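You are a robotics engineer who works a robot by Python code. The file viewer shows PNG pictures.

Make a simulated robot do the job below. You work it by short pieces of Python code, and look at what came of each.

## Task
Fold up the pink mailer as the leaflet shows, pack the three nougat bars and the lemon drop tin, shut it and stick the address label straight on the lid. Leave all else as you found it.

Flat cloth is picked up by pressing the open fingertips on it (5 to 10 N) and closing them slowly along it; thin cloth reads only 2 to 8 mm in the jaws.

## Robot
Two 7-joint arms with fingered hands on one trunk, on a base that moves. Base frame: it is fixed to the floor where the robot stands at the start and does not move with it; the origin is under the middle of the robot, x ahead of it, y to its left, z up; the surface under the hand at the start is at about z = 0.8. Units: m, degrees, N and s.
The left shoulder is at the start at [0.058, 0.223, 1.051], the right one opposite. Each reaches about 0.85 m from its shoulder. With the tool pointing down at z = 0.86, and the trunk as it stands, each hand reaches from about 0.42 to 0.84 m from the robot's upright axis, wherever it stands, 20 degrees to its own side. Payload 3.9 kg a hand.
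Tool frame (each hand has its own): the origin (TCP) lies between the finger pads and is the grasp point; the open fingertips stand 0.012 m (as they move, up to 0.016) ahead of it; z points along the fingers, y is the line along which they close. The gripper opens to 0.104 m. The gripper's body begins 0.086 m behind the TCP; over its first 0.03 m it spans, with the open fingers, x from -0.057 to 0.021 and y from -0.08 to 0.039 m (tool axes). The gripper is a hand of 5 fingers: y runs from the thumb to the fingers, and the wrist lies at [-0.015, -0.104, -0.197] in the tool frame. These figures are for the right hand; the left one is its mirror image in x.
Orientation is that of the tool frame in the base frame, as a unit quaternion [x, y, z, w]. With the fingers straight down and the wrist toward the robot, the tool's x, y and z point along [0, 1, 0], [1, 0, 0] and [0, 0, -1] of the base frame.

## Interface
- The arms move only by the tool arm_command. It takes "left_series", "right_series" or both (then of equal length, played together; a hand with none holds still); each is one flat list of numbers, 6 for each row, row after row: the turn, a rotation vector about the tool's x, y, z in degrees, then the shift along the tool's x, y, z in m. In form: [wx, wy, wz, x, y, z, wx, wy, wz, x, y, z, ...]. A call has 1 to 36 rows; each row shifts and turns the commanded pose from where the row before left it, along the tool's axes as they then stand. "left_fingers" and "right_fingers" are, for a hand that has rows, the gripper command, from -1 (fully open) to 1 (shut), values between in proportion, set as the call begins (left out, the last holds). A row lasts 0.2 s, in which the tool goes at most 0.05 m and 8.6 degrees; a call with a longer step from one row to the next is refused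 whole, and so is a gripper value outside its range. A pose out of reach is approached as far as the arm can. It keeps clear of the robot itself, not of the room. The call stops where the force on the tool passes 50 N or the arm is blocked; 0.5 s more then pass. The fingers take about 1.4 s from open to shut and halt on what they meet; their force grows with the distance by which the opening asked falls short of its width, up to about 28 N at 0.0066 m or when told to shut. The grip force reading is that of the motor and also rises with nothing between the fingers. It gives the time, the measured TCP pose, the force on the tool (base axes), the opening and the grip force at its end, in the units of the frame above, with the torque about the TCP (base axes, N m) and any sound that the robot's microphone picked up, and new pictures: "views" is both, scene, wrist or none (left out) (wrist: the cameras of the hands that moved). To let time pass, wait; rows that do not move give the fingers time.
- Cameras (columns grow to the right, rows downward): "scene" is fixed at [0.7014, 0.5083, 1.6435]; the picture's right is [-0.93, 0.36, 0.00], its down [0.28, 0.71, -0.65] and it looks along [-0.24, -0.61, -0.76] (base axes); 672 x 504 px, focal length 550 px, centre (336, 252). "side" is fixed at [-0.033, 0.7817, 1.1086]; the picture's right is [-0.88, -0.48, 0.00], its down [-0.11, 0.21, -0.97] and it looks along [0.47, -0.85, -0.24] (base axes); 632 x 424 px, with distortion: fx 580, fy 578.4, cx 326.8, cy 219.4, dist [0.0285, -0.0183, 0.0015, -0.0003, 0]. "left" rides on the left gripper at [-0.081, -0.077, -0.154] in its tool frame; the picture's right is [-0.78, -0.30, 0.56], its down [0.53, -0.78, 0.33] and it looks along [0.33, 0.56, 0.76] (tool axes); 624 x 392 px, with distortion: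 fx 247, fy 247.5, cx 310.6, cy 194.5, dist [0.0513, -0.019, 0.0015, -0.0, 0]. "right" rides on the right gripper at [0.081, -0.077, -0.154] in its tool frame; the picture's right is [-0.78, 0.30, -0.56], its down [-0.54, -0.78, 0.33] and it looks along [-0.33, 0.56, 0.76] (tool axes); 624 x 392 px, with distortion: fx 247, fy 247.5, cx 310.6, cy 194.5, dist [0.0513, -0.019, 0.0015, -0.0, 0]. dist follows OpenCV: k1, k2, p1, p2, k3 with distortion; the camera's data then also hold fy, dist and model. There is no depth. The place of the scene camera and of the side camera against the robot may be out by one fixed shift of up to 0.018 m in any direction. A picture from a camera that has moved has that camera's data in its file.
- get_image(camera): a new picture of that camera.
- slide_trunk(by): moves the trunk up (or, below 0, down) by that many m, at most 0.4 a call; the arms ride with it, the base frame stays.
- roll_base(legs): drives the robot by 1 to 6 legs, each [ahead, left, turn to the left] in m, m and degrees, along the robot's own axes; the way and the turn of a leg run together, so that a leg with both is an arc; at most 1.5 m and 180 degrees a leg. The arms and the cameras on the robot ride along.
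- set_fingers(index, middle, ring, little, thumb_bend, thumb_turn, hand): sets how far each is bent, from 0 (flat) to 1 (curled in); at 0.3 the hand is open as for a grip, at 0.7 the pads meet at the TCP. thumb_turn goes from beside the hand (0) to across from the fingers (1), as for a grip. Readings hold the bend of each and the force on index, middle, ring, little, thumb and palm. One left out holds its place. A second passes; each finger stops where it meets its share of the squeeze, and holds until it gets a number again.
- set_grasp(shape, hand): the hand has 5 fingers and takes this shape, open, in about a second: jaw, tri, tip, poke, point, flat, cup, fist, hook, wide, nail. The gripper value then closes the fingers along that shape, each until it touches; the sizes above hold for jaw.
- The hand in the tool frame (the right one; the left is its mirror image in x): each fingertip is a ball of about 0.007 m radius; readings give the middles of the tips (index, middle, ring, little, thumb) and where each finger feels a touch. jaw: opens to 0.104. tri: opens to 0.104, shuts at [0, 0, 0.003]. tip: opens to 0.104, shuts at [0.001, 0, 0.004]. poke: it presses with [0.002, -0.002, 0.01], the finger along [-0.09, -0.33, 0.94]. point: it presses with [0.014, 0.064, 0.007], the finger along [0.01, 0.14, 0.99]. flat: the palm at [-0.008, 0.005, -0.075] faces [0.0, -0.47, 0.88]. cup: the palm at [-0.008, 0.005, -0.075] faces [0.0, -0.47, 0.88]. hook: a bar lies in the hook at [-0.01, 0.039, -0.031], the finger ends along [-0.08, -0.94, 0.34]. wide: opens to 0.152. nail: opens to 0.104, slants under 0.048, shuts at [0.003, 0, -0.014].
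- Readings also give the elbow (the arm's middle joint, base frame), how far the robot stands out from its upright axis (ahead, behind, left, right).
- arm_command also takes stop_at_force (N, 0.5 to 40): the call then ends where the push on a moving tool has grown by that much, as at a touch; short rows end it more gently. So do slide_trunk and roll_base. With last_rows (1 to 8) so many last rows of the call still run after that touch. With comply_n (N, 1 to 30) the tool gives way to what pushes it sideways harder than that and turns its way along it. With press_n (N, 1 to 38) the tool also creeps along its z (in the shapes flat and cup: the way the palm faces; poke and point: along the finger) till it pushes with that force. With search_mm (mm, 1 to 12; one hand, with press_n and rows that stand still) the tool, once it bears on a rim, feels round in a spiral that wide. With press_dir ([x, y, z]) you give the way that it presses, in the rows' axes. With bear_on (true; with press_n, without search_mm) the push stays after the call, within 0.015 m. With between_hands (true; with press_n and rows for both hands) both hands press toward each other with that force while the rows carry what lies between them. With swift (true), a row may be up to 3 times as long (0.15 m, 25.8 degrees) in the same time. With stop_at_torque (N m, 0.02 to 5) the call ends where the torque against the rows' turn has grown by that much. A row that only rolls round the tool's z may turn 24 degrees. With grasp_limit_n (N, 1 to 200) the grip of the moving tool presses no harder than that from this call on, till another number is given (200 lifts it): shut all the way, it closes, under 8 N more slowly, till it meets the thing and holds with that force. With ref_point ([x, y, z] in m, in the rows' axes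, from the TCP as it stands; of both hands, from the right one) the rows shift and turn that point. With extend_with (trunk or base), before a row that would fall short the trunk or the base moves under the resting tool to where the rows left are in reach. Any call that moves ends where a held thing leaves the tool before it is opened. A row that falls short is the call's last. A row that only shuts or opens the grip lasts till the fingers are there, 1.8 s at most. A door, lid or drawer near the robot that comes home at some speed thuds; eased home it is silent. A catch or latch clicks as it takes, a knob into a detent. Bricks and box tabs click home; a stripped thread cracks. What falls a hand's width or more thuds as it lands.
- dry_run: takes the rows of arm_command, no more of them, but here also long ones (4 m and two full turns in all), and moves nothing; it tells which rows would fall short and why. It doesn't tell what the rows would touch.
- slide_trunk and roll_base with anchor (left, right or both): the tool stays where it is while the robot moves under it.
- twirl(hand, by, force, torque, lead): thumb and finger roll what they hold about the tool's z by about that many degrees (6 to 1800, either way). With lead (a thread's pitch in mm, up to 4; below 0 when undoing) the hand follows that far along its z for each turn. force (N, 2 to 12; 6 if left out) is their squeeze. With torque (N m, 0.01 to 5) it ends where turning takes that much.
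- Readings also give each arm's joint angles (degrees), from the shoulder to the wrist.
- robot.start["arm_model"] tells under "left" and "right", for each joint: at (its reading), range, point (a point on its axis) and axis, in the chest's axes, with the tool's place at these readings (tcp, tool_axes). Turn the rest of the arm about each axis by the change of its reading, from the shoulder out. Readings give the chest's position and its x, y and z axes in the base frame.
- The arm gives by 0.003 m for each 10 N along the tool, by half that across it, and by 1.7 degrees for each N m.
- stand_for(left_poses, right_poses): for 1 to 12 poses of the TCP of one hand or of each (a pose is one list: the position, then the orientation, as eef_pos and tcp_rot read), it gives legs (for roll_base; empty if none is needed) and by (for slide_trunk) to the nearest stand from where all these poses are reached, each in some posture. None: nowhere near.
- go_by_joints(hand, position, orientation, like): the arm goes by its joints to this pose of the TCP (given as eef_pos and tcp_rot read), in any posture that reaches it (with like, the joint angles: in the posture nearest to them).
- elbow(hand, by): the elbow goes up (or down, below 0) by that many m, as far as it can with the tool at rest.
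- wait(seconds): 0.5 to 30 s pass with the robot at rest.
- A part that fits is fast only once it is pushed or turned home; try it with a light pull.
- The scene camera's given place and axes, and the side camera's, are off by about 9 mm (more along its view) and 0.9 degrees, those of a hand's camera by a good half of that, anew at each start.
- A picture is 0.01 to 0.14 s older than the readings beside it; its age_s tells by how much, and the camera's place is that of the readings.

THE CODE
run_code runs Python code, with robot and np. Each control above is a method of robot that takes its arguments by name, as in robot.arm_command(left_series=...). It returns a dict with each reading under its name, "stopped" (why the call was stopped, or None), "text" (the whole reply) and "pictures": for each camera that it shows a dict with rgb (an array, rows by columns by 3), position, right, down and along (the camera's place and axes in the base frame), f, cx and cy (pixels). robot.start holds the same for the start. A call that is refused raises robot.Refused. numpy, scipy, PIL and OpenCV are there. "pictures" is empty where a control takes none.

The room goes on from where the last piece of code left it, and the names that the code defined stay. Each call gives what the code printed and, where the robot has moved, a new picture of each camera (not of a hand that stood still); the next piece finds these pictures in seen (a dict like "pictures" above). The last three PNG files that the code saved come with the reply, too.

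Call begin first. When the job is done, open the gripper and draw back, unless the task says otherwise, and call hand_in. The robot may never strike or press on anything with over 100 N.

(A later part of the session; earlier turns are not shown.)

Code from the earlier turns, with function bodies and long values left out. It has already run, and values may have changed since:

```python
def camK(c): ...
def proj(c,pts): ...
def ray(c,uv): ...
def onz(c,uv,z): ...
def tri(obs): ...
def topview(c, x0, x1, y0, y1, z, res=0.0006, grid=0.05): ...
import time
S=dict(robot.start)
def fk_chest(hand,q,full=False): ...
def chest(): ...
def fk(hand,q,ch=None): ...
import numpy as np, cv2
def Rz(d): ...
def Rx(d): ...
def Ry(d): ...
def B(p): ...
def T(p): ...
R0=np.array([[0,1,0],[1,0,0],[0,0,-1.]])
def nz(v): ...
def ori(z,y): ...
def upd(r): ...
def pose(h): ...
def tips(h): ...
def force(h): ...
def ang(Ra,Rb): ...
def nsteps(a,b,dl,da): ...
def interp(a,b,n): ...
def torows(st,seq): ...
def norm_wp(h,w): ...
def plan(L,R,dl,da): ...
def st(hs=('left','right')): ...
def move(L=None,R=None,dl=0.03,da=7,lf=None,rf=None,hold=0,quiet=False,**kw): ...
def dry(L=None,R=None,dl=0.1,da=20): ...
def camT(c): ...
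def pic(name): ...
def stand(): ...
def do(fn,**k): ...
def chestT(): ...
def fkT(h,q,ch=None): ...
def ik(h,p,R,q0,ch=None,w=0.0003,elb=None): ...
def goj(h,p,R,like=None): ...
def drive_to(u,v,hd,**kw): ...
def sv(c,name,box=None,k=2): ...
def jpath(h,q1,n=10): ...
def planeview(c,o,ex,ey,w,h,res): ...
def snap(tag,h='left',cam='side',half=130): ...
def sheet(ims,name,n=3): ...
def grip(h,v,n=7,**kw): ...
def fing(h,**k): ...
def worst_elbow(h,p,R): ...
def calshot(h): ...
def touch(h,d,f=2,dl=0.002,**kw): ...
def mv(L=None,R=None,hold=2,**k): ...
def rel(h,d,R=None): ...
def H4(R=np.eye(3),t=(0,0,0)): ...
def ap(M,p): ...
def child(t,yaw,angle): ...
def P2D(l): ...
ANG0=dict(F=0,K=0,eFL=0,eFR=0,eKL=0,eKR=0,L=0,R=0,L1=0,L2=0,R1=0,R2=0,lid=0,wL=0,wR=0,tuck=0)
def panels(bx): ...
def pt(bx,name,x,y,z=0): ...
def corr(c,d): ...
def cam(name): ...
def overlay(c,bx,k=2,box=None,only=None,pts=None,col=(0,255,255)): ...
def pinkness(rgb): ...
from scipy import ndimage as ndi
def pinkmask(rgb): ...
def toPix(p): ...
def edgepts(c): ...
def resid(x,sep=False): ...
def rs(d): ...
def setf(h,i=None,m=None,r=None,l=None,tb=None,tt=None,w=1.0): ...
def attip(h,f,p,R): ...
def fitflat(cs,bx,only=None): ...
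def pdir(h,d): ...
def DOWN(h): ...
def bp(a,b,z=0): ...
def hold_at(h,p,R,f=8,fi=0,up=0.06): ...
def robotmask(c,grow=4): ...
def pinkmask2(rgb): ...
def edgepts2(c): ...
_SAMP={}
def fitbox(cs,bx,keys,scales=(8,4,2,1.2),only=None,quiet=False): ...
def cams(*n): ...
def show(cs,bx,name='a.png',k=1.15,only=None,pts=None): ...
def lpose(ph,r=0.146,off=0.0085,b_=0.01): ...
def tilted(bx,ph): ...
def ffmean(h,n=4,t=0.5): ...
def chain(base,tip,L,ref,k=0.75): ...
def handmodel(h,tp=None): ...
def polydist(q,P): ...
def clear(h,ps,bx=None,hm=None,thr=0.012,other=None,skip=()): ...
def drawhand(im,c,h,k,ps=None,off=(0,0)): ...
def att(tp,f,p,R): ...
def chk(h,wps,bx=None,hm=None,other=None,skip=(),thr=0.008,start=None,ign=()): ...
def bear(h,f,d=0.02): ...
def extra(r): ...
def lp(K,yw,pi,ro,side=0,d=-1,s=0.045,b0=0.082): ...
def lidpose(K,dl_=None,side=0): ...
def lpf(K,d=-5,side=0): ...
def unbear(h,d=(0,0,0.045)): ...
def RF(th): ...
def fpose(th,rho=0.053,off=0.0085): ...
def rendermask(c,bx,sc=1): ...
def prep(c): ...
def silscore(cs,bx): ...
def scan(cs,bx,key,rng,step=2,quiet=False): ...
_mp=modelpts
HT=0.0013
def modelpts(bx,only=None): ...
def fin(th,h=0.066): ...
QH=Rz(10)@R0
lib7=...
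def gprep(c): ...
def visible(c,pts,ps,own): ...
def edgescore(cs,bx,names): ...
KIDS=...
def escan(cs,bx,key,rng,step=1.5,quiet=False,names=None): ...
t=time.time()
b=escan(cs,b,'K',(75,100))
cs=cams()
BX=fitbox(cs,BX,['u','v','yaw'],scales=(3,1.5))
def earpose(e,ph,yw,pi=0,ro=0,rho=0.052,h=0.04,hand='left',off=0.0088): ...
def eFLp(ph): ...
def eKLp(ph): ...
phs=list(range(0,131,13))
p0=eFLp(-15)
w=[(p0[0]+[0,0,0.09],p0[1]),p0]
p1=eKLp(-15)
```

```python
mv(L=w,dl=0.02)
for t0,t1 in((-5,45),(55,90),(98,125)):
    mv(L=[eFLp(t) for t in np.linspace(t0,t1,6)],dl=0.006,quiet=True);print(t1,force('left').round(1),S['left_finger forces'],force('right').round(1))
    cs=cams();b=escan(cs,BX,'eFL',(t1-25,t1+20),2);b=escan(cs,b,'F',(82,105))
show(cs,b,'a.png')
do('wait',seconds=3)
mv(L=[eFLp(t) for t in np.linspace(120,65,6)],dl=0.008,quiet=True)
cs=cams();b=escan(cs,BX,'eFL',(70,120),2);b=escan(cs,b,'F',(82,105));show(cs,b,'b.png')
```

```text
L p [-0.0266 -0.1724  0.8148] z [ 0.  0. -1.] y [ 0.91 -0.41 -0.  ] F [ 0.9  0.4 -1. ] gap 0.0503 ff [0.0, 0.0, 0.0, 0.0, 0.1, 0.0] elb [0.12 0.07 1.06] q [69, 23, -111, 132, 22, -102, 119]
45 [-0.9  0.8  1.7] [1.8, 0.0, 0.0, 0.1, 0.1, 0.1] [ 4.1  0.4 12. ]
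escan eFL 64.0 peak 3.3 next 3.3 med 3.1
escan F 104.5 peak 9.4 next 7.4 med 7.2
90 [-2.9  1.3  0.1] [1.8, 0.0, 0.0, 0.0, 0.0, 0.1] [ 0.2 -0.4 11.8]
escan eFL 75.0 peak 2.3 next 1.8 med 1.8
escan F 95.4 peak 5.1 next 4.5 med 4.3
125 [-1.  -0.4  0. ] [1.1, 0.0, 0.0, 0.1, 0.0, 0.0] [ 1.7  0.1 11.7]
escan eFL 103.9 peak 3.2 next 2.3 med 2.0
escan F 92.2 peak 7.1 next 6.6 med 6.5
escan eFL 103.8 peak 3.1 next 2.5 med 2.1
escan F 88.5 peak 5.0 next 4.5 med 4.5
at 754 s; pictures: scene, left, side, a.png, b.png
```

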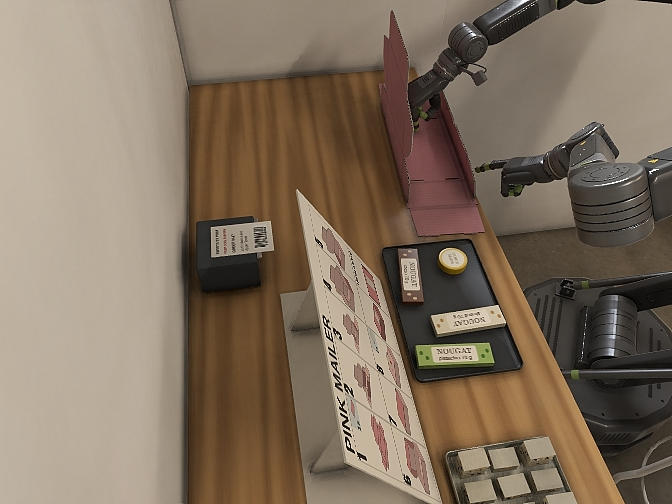

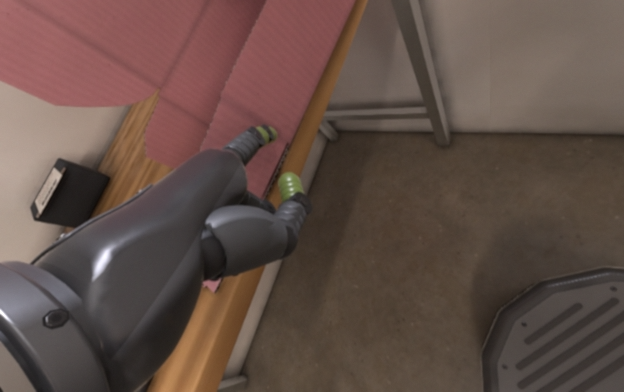

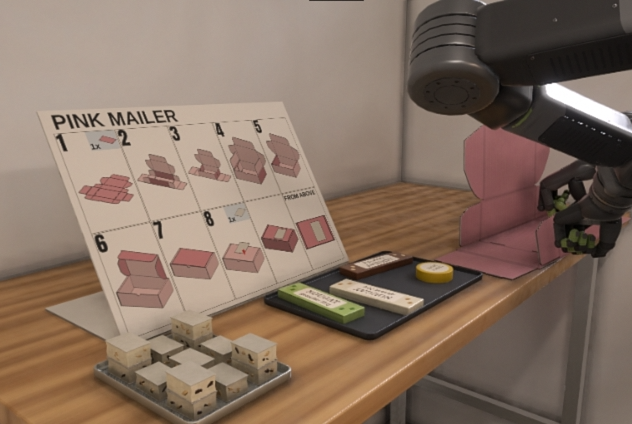

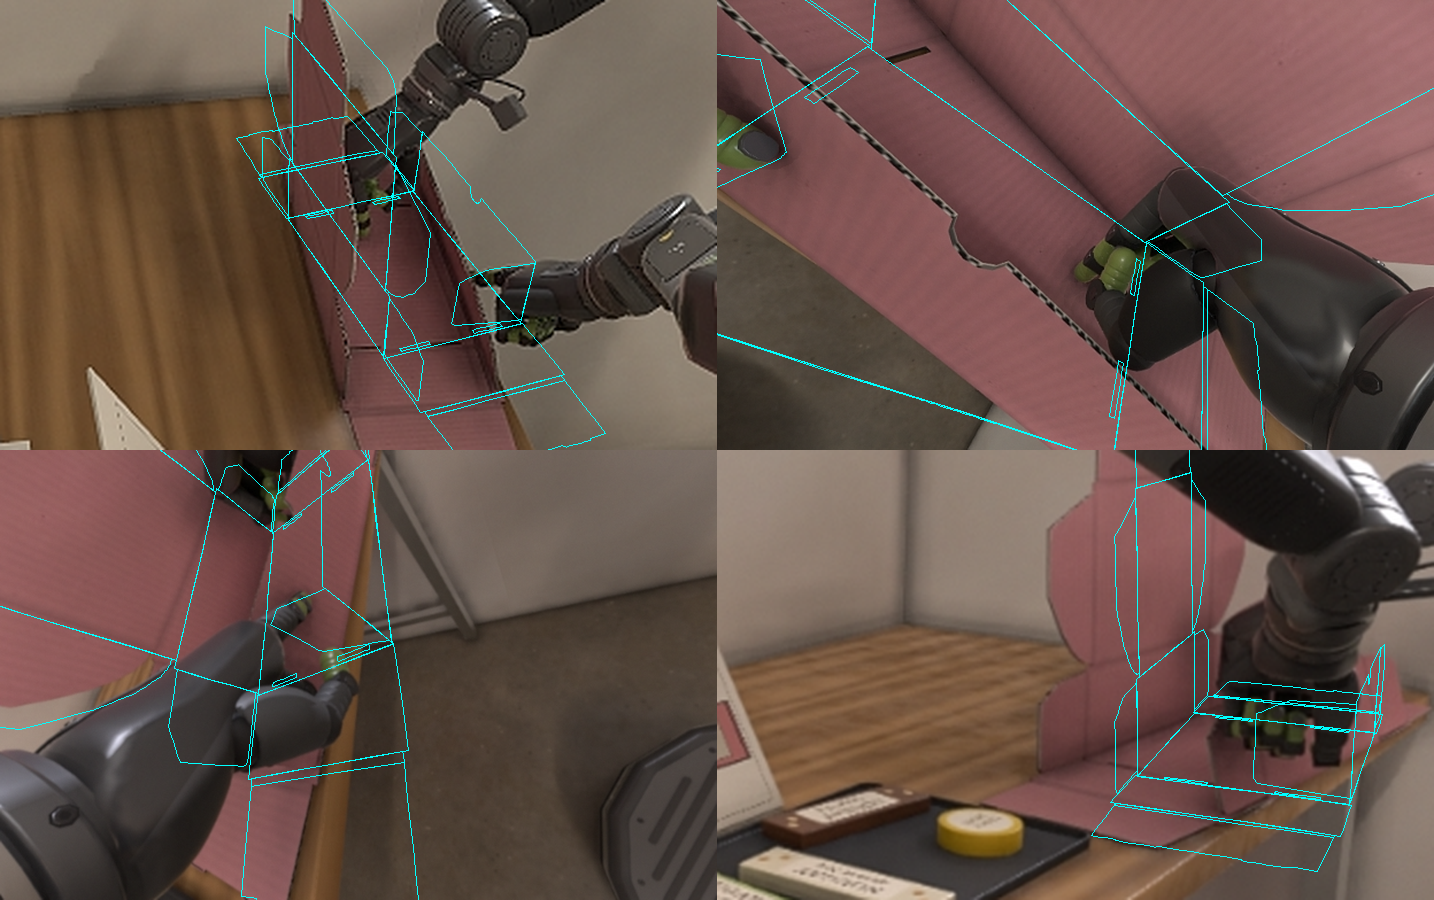

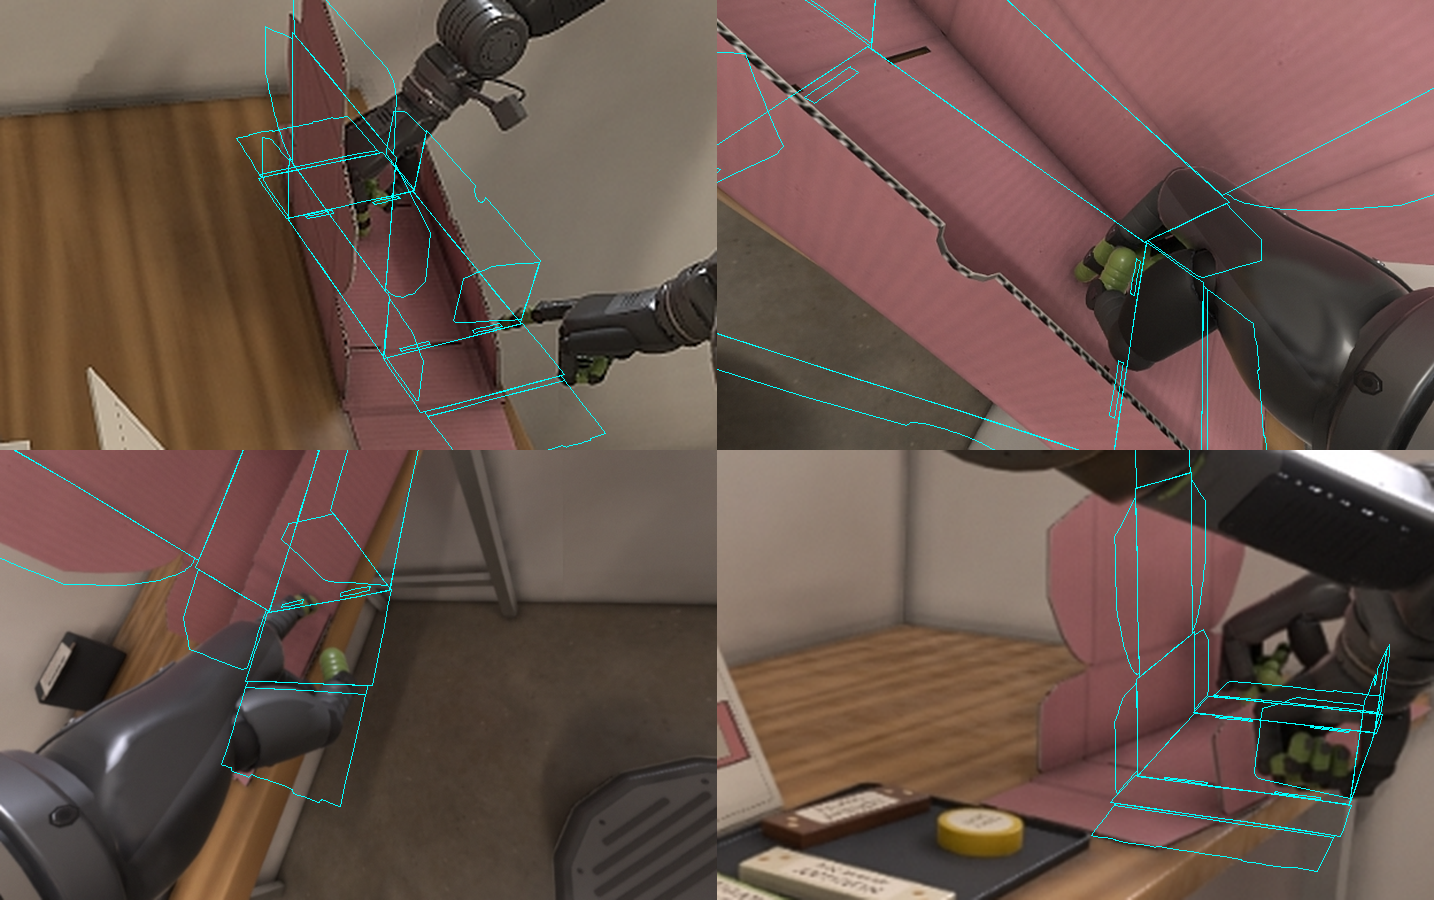

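```python
mv(L=[rel('left',[-0.03,0.02,0.0]),rel('left',[-0.03,0.03,0.12])],dl=0.02)
mv(L=([0.10,-0.10,0.99],Rz(-50)@Ry(-15)@R0))
def locate(cs,bx,yaws=(-30,30,3),du=0.02,piv=None):
    best=None
    for dy in np.arange(*yaws):
        pv=np.array(piv[:2]) if piv is not None else np.array([bx['u'],bx['v']])
        c0=pv+(Rz(dy)[:2,:2]@(np.array([bx['u'],bx['v']])-pv))
        b_=dict(bx,yaw=bx['yaw']+dy,u=c0[0],v=c0[1]);s=silscore(cs,b_)
        if best is None or s<best[0]:best=(s,b_)
    b_=best[1]
    for it in range(2):
        for k in 'uv': b_=scan(cs,b_,k,(b_[k]-du,b_[k]+du),du/5,quiet=True)
        b_=scan(cs,b_,'yaw',(b_['yaw']-4,b_['yaw']+4),1,quiet=True);du/=2
    return fitbox(cs,b_,['u','v','yaw'],scales=(6,3,1.5))
cs=cams();b=locate(cs,BX,piv=tips('right')[0]);b=escan(cs,b,'F',(80,110));b=escan(cs,b,'K',(78,100));b=escan(cs,b,'eFL',(-10,60),2);show(cs,b);BX=b
```

```text
>> left hand out of reach, approached as far as the arm can: row 8 (row 8: joint 4 at its end (1 is at the shoulder); short by 0.017 m and 0.0 degrees)
L p [ 0.035  -0.1251  0.8982] z [-0. -0. -1.] y [ 0.71 -0.7  -0.  ] F [-0.6  0.6 -0.4] gap 0.0481 ff [0.0, 0.1, 0.0, 0.0, 0.1, 0.1] elb [0.14 0.2  1.17] q [90, 49, -112, 144, 32, -76, 93]
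  err left [ 0.0014 -0.0034 -0.0356] 0.1
  >> left hand out of reach, approached as far as the arm can: row 1 (row 1: joint 4 at its end (1 is at the shoulder); short by 0.026 m and 4.0 degrees)
L p [ 0.037  -0.1258  0.901 ] z [-0. -0. -1.] y [ 0.71 -0.7  -0.  ] F [ 0.3 -0.   0. ] gap 0.0481 ff [0.1, 0.0, 0.0, 0.0, 0.0, 0.0] elb [0.14 0.2  1.17] q [91, 49, -112, 144, 33, -76, 92]
  err left [-0.063  -0.0258 -0.089 ] 15.9
fit {'u': 0.202, 'v': -0.3629, 'yaw': -4.5} inl [501, 483, 322, 377] / [670, 881, 354, 1058] med 0.73
escan F 105.0 peak 37.8 next 19.1 med 17.9
escan K 87.0 peak 57.6 next 43.4 med 42.3
escan eFL 0.8 peak 8.4 next 6.9 med 4.6
at 756 s; pictures: scene, left, side, a.png
```

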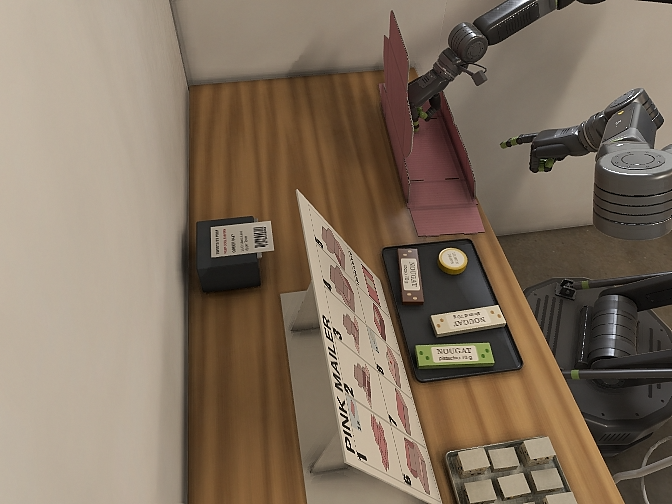

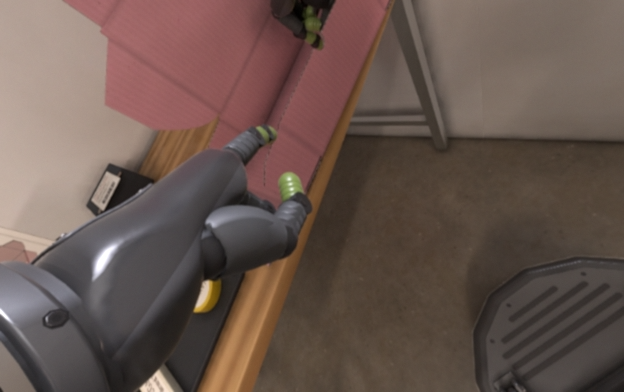

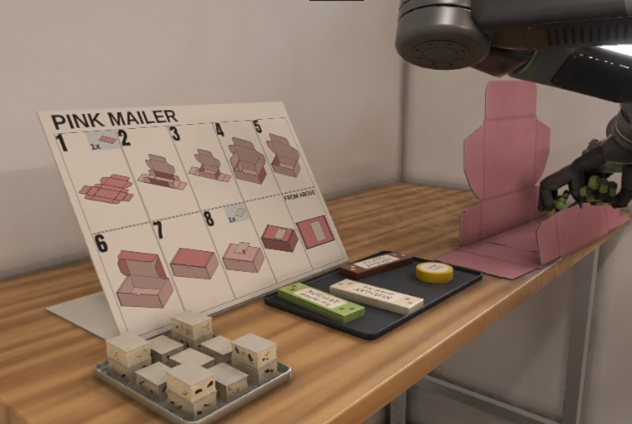

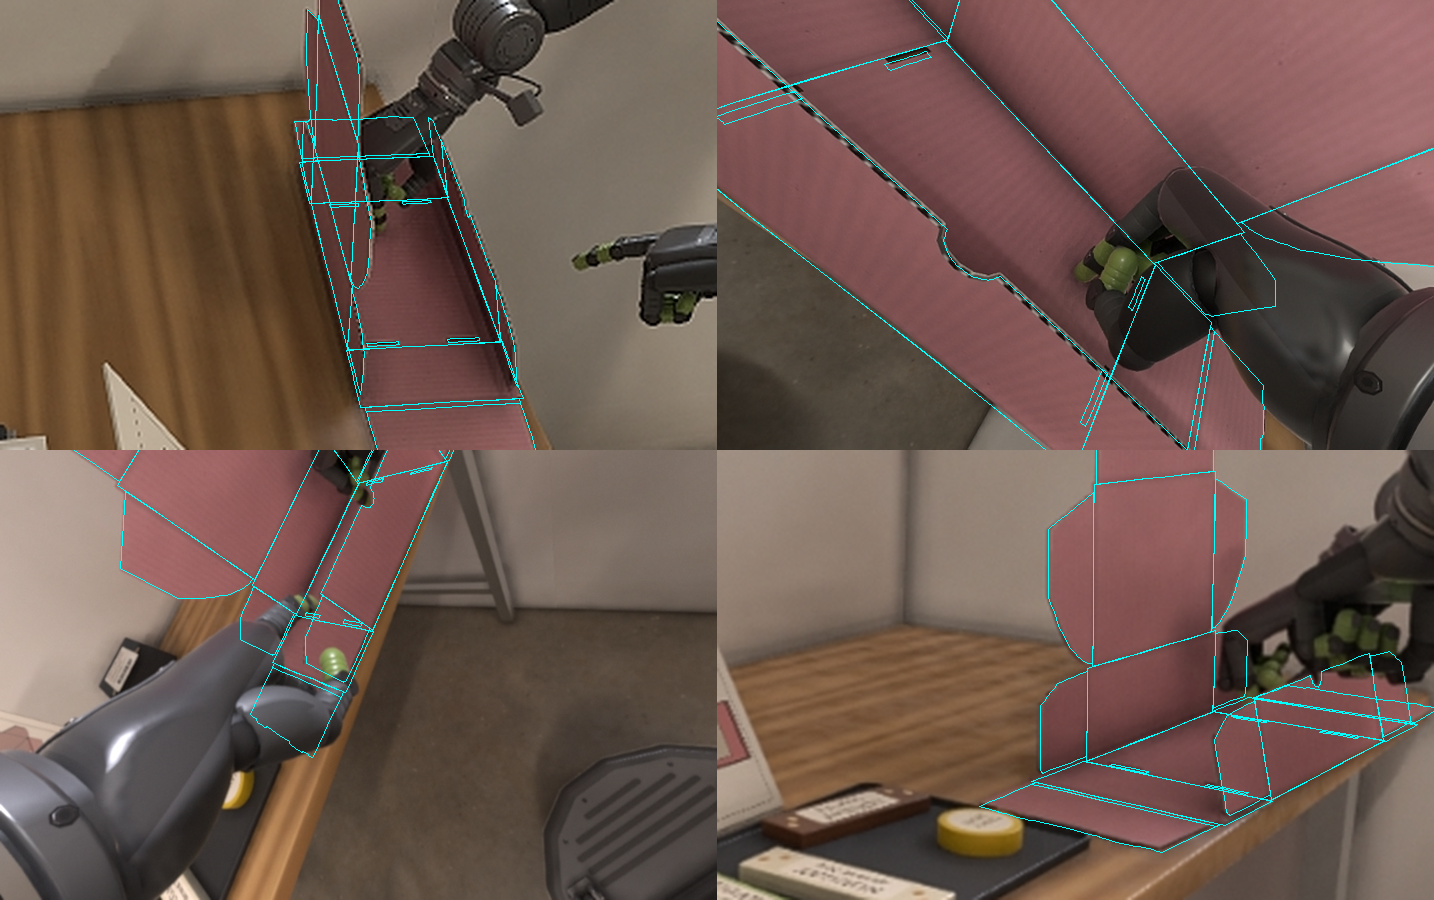

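```python
def eFLp(ph): return earpose('eFL',ph,np.interp(ph,[0,130],[-40,-80]),pi=5,h=0.034,rho=0.055)
def eKLp(ph): return earpose('eKL',ph,np.interp(ph,[0,60,130],[-98,-100,-97]),pi=2,h=0.034,rho=0.055)
BX['F']=98
for yw in(20,35,50):
    QH=Rz(BX['yaw']+yw)@R0
    for a_,b_ in((0.015,0.04),(0.022,0.05)):
        ps=attip('right',0,bp(a_,b_,0.009),QH);q,e,ea,_=ik('right',*ps,S['right_joint angles'])
        print(yw,a_,b_,round(e,3),clear('right',ps,dict(BX,eFL=130),skip=('table','base'),thr=0.015),[clear('left',eFLp(p),None,other=ps,thr=0.01)[:2] for p in(0,60,130)])
```

```text
20 0.015 0.04 0.0 [] [[], [], []]
20 0.022 0.05 0.0 [] [[], [], []]
35 0.015 0.04 0.0 [] [[], [], []]
35 0.022 0.05 0.0 [(12, 'littleP', 'K'), (13, 'littleM', 'K'), (14, 'palm', 'lid')] [[], [], []]
50 0.015 0.04 0.0 [(14, 'littleP', 'K'), (14, 'palm', 'lid')] [[], [], []]
50 0.022 0.05 0.0 [(7, 'littleP', 'K'), (7, 'palm', 'lid'), (8, 'littleM', 'K'), (10, 'littleP', 'lid'), (13, 'palm', 'K')] [[], [], []]
at 756 s; pictures: none, as the robot has not moved
```

```python
unbear('right',(0,0,0.04))
QH=Rz(BX['yaw']+25)@R0
w=[attip('right',0,bp(0.015,-0.03,0.04),Rz(BX['yaw']+18)@R0),attip('right',0,bp(0.016,0.05,0.02),QH)];chk('right',w,dict(BX,F=105),other=pose('left'));mv(R=w,dl=0.015,quiet=True);bear('right',22)
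cs=cams();BX=fitbox(cs,dict(BX,F=105),['u','v','yaw'],scales=(4,1.5));BX['F']=102
p0=eFLp(-14);w=[(p0[0]+[-0.01,0,0.03],p0[1]),p0];chk('left',w,dict(BX,F=105),other=pose('right'));mv(L=w,dl=0.015)
mv(L=[eFLp(t) for t in np.linspace(-5,45,6)],dl=0.005);print(S['left_finger forces'],force('right').round(1))
cs=cams();b=fitbox(cs,dict(BX,eFL=35),['u','v','yaw'],scales=(8,4,1.5));b=escan(cs,b,'F',(85,118),names=['F']);b=escan(cs,b,'eFL',(0,65),2);show(cs,b)
```

```text
chk right ok
STOPPED stopped in row 11 (right hand): the force on the tool changed by as much as was asked; the commanded pose now lies on the row's line, as far along as the tool got
R p [ 0.2275 -0.3152  0.8118] z [ 0.01  0.01 -1.  ] y [0.94 0.35 0.02] F [-0.7  1.1 20.3] gap 0.0 ff [20.1, 0.0, 0.1, 0.0, 0.0, 0.0] elb [-0.14 -0.44  1.13] q [83, 6, -112, 56, 98, -28, -2]
  err right [ 0.0048  0.0007 -0.0019] 1.1
fit {'u': 0.2025, 'v': -0.3608, 'yaw': -4.6} inl [467, 775, 367, 382] / [695, 1256, 429, 1109] med 0.48
chk left ok
L p [ 0.0627 -0.1077  0.8251] z [-0.06  0.06 -1.  ] y [ 0.71 -0.7  -0.08] F [-0.1  0.1 -0.7] gap 0.0481 ff [0.0, 0.1, 0.0, 0.0, 0.0, 0.1] elb [0.13 0.22 1.14] q [84, 52, -117, 133, 27, -64, 87]
  err left [-0.0011 -0.0008  0.0022] 0.4
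L p [ 0.1341 -0.1038  0.8107] z [-0.04  0.05 -1.  ] y [ 0.5  -0.86 -0.07] F [-13.1   8.7   5.8] gap 0.0473 ff [15.7, 0.0, 0.0, 0.1, 0.1, 0.1] elb [0.12 0.25 1.17] q [90, 56, -123, 119, 38, -39, 61]
  err left [-0.0026  0.0011 -0.0008] 1.9
[15.7, 0.0, 0.0, 0.1, 0.1, 0.1] [10.1 -2.2 18.5]
fit {'u': 0.214, 'v': -0.3621, 'yaw': -5.3} inl [458, 347, 291, 309] / [724, 1420, 354, 990] med 1.89
escan F 118.0 peak 8.1 next 5.1 med 4.6
escan eFL 13.2 peak 8.4 next 5.9 med 5.3
at 772 s; pictures: scene, right, left, side, a.png
```

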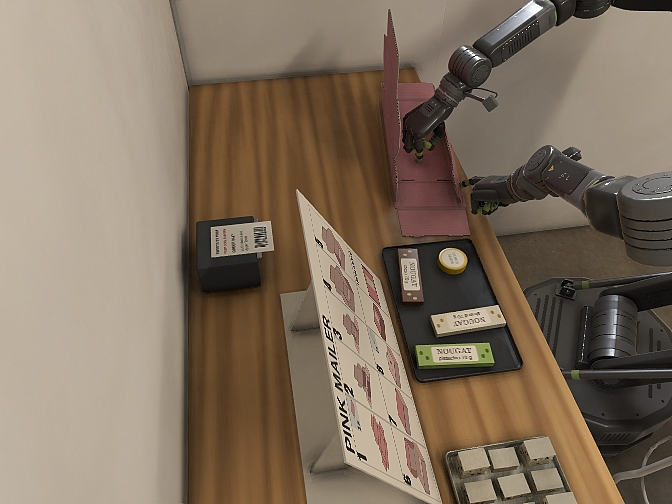

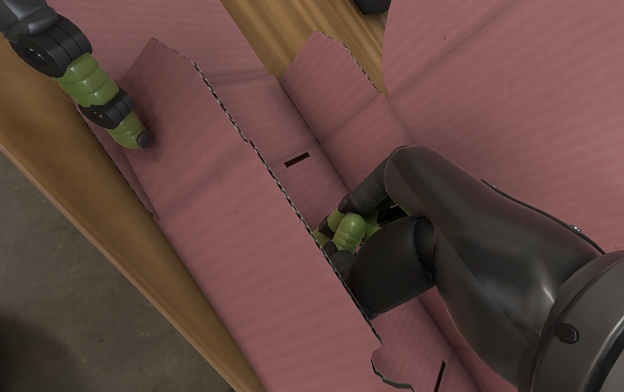

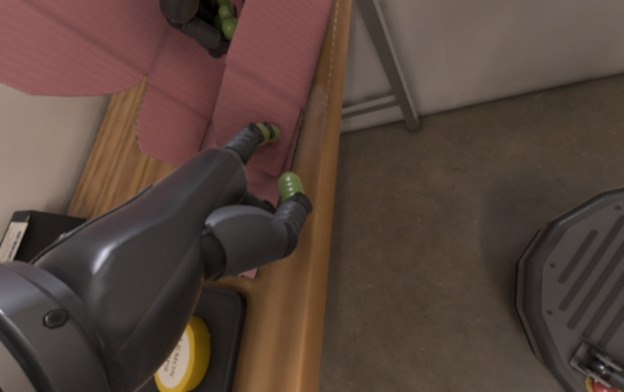

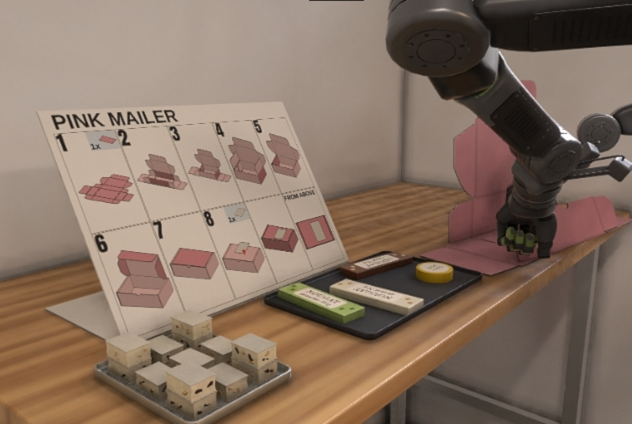

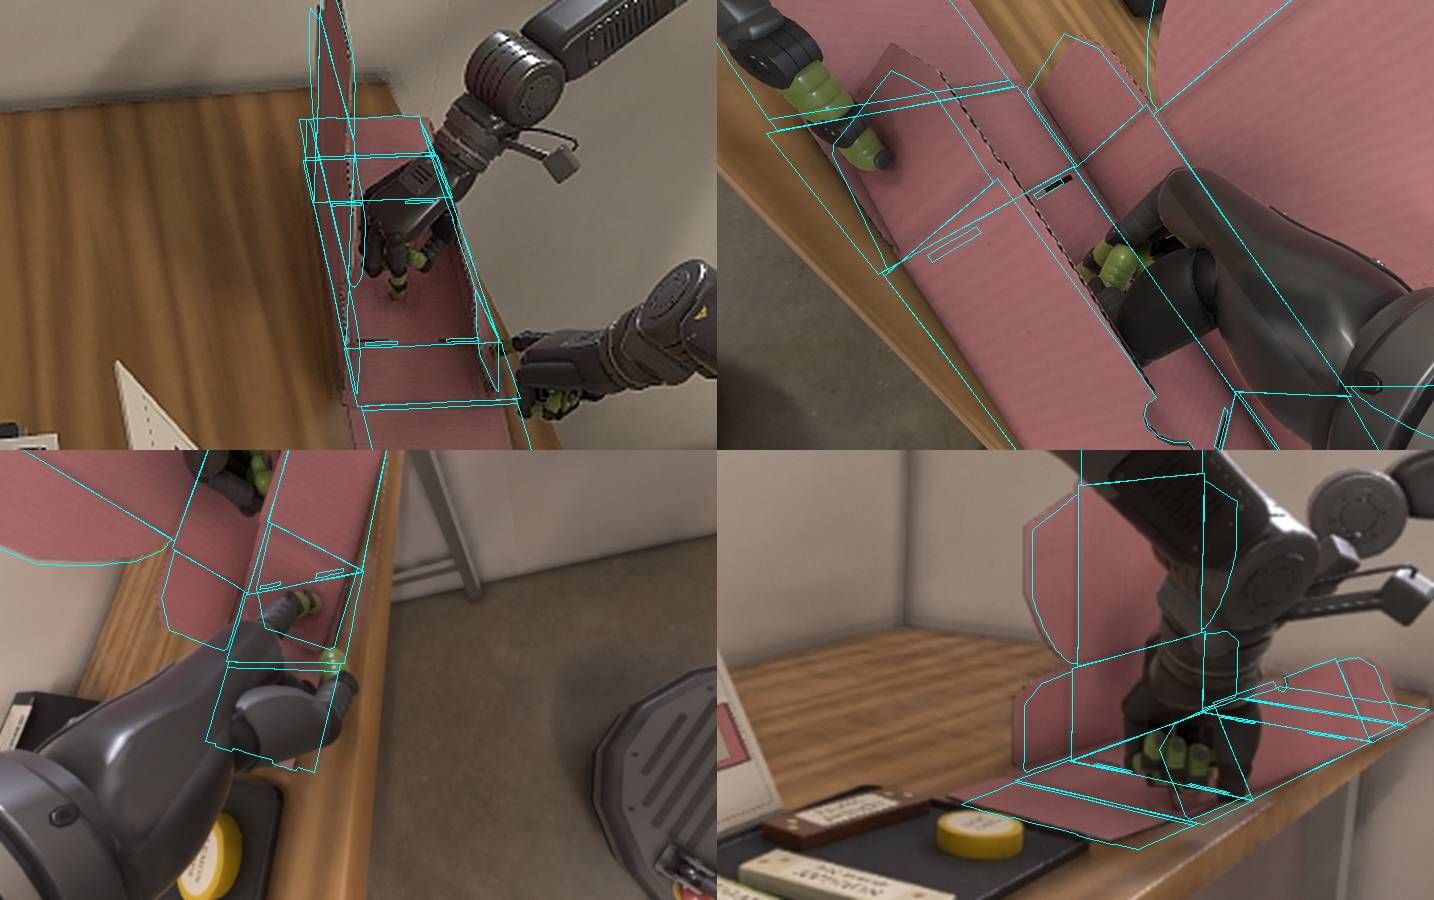

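```python
import inspect
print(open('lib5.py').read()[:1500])
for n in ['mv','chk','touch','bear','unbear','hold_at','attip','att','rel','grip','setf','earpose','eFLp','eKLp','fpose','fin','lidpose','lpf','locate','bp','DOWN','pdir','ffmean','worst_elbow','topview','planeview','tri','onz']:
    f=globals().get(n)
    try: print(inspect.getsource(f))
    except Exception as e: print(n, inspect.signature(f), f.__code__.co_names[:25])
st()
cs=cams()
show(cs,BX,'a.png',only=[])
```

```text
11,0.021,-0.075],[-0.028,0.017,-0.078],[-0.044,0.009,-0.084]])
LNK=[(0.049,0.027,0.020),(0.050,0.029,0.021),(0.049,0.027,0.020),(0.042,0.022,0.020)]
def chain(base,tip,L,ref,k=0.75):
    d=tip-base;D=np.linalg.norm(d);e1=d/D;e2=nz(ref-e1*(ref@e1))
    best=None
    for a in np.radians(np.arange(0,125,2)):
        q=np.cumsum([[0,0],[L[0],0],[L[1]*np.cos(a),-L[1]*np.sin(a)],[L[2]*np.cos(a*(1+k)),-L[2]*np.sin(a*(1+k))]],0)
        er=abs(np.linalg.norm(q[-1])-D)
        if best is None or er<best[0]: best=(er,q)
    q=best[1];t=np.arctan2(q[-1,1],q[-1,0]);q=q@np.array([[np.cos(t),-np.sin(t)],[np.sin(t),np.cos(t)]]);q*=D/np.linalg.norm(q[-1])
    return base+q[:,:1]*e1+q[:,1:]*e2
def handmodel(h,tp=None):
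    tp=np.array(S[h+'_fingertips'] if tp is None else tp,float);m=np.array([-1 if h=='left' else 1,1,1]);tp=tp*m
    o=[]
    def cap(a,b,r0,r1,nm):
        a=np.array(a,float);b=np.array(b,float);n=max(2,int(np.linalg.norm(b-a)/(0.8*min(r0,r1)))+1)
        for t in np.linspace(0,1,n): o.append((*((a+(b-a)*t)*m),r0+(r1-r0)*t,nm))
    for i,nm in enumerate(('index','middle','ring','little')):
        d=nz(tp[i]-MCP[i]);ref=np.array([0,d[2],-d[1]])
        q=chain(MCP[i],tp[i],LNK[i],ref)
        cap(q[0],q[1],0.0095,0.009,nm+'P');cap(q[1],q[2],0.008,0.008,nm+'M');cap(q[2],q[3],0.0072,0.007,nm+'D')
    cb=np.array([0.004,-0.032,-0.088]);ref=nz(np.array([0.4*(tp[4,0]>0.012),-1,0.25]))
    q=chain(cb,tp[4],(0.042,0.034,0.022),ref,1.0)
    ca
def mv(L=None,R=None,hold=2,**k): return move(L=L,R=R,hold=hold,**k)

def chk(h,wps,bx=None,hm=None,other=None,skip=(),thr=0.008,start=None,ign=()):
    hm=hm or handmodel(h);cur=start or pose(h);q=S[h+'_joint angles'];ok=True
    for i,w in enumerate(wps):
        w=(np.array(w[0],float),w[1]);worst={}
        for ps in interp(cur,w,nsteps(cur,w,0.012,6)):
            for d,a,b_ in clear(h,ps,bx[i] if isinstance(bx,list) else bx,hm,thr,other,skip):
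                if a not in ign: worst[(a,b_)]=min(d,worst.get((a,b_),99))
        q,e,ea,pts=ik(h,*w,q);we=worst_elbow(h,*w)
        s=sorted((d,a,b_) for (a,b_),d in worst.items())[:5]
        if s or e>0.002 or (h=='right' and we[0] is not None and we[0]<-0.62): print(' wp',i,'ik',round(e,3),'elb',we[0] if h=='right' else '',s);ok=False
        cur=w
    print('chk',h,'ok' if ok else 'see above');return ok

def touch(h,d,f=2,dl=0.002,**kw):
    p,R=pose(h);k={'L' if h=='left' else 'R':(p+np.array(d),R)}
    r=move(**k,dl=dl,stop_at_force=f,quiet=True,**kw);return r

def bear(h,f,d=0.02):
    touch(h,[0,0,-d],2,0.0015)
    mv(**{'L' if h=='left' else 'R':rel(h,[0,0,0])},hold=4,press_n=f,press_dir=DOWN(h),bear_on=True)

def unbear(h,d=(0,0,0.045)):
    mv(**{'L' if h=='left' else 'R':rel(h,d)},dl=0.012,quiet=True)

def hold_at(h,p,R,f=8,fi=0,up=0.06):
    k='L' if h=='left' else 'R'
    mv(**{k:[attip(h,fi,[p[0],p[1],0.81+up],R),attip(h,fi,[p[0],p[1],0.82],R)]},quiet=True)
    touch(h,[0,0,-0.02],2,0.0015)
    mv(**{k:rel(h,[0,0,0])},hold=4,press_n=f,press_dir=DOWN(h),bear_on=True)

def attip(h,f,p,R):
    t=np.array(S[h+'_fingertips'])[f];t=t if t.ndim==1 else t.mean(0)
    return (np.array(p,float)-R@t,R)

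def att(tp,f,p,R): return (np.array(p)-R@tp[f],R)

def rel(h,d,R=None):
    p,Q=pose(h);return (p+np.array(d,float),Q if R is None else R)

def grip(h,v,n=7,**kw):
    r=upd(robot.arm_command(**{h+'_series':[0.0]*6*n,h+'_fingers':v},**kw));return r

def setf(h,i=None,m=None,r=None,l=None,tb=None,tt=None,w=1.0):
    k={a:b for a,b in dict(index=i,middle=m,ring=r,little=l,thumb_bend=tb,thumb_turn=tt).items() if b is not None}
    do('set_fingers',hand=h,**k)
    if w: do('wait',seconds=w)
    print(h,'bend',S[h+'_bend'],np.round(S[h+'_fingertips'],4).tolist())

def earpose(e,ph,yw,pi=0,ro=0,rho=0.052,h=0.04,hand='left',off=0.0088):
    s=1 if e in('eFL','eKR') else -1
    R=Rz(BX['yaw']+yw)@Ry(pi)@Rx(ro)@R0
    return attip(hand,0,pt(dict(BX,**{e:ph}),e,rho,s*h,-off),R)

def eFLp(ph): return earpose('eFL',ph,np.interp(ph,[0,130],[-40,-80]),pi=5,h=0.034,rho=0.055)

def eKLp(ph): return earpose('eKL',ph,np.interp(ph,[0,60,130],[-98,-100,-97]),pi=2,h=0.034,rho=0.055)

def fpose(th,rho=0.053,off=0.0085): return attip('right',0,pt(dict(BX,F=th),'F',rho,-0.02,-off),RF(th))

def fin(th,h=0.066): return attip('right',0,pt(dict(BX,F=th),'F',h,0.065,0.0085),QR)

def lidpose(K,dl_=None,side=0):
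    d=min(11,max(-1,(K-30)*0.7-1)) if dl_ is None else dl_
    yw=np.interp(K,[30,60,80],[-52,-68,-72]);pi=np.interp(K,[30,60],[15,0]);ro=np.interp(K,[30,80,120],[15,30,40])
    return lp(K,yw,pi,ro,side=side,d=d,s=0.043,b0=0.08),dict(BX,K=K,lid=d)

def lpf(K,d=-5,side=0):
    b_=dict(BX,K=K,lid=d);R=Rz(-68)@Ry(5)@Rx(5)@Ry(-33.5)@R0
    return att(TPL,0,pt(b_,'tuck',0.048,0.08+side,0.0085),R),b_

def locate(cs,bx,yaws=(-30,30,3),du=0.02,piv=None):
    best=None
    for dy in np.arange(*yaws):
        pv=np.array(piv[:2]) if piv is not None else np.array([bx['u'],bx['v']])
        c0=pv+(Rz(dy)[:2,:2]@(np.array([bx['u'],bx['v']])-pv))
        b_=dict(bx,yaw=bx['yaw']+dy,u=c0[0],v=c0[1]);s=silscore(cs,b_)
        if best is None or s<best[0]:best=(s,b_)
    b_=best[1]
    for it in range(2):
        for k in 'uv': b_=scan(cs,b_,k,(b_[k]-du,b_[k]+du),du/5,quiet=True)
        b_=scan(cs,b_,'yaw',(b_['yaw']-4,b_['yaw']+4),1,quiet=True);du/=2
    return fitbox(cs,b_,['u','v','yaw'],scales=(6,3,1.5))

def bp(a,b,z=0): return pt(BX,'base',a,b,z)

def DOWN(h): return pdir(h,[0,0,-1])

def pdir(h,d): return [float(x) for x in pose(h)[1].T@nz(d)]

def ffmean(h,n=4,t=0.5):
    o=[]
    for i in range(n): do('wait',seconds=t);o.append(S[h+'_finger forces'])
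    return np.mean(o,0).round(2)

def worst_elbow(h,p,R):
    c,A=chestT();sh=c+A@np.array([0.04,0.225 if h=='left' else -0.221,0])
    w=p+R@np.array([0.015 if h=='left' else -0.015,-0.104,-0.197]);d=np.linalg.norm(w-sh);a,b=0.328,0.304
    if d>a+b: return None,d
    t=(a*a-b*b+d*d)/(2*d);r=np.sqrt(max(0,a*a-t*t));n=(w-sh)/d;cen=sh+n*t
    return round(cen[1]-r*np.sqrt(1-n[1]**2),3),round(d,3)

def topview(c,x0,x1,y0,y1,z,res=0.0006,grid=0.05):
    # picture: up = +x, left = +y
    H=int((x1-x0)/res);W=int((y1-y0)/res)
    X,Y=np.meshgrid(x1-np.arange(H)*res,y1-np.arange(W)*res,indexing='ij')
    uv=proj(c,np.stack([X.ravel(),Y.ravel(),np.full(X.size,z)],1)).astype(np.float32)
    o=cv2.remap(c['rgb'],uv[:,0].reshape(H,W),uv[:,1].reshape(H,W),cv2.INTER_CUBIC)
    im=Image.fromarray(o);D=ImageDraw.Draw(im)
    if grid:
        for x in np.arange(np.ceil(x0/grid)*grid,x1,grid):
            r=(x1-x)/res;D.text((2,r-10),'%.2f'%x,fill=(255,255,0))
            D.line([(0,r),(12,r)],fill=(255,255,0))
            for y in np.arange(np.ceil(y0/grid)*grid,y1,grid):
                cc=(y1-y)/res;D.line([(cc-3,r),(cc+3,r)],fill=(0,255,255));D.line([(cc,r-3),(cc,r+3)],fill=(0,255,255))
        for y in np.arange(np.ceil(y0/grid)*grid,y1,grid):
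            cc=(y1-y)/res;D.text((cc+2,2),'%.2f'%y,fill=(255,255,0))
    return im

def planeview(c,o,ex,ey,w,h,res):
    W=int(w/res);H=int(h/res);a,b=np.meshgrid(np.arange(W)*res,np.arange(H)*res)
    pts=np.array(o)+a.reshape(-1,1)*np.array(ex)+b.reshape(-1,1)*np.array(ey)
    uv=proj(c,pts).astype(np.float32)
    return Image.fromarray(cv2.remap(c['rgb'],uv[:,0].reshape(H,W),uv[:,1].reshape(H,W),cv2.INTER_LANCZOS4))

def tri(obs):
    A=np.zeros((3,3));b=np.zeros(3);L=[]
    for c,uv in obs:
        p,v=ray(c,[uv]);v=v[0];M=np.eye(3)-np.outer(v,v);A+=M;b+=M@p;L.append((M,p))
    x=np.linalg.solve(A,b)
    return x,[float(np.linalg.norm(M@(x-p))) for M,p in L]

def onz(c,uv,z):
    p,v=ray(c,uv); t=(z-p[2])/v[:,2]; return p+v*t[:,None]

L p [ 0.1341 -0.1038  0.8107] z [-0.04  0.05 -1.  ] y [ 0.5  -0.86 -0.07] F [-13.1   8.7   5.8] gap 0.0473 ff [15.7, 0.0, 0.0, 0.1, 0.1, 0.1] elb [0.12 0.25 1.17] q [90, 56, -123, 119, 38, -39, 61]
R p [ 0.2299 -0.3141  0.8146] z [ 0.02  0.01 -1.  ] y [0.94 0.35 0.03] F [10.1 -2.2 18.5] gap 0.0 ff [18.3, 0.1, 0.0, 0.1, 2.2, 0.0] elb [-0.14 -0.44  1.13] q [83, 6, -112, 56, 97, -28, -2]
at 772 s; pictures: a.png
```

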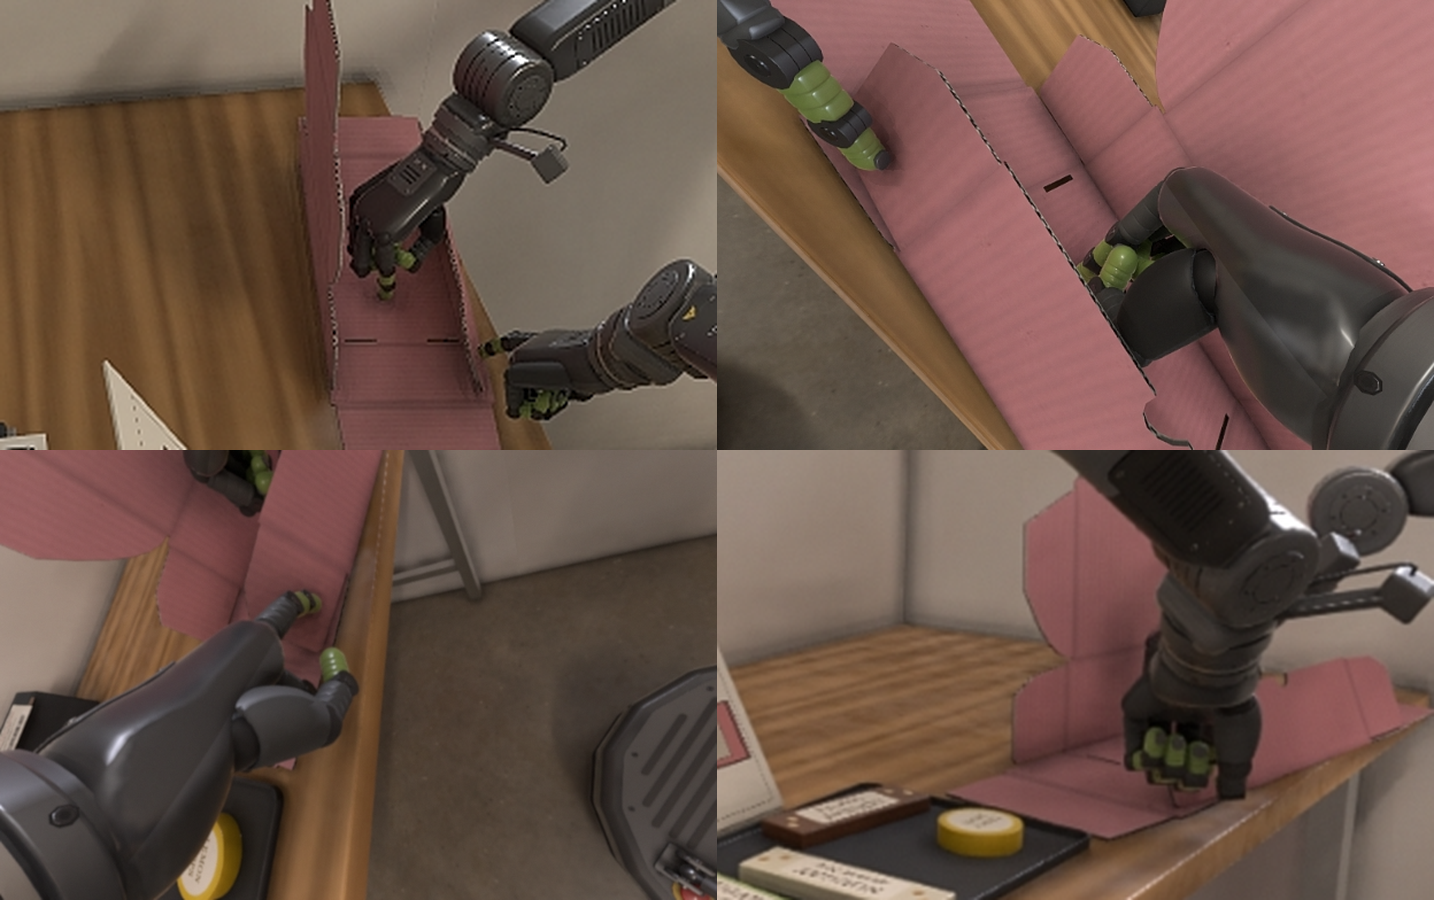

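```python
print(tips('left')[0],tips('right'))
mv(L=rel('left',[-0.035,0.025,0.003]),dl=0.006,hold=6)
st()
cs=cams()
b=dict(BX,u=0.215,v=-0.362,F=110,eFL=5)
b=fitbox(cs,b,['u','v','yaw'],only=['base','L','L1','L2','R','R1','R2'])
b=escan(cs,b,'F',(85,130));b=escan(cs,b,'eFL',(-10,40));b=escan(cs,b,'K',(75,105),names=['K','eKL','eKR']);b=escan(cs,b,'lid',(-15,20));b=escan(cs,b,'eKL',(-20,20))
show(cs,b,'a.png')
```

```text
[ 0.17048423 -0.1937092   0.82948696] [[ 0.23085087 -0.31070623  0.81146072]
 [ 0.22771696 -0.32383669  0.86095324]
 [ 0.23048784 -0.34043768  0.86963769]
 [ 0.23323097 -0.35159559  0.87518172]
 [ 0.22364572 -0.30943925  0.85561296]]
L p [ 0.1021 -0.0812  0.8143] z [-0.05  0.08 -1.  ] y [ 0.52 -0.85 -0.09] F [ 0.4 -0.7  0.2] gap 0.0479 ff [0.1, 0.0, 0.0, 0.1, 0.0, 0.1] elb [0.11 0.26 1.17] q [88, 60, -122, 126, 33, -45, 65]
  err left [ 0.003  -0.0023  0.0006] 2.2
L p [ 0.1021 -0.0812  0.8143] z [-0.05  0.08 -1.  ] y [ 0.52 -0.85 -0.09] F [ 0.4 -0.7  0.2] gap 0.0479 ff [0.1, 0.0, 0.0, 0.1, 0.0, 0.1] elb [0.11 0.26 1.17] q [88, 60, -122, 126, 33, -45, 65]
R p [ 0.2302 -0.3144  0.8151] z [ 0.02  0.01 -1.  ] y [0.94 0.35 0.03] F [ 5.2  0.5 22.4] gap 0.0 ff [22.9, 0.0, 0.0, 0.1, 0.0, 0.0] elb [-0.14 -0.45  1.13] q [83, 6, -112, 55, 97, -28, -2]
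fit {'u': 0.2158, 'v': -0.3643, 'yaw': -8.9} inl [348, 489, 148, 128] / [683, 1718, 348, 964] med 0.47
escan F 103.1 peak 35.0 next 26.3 med 21.5
escan eFL 1.5 peak 12.6 next 9.3 med 7.3
escan K 80.7 peak 26.9 next 22.0 med 20.9
escan lid 9.9 peak 17.7 next 16.6 med 13.5
escan eKL -0.0 peak 10.7 next 9.7 med 9.0
at 776 s; pictures: scene, left, side, a.png
```

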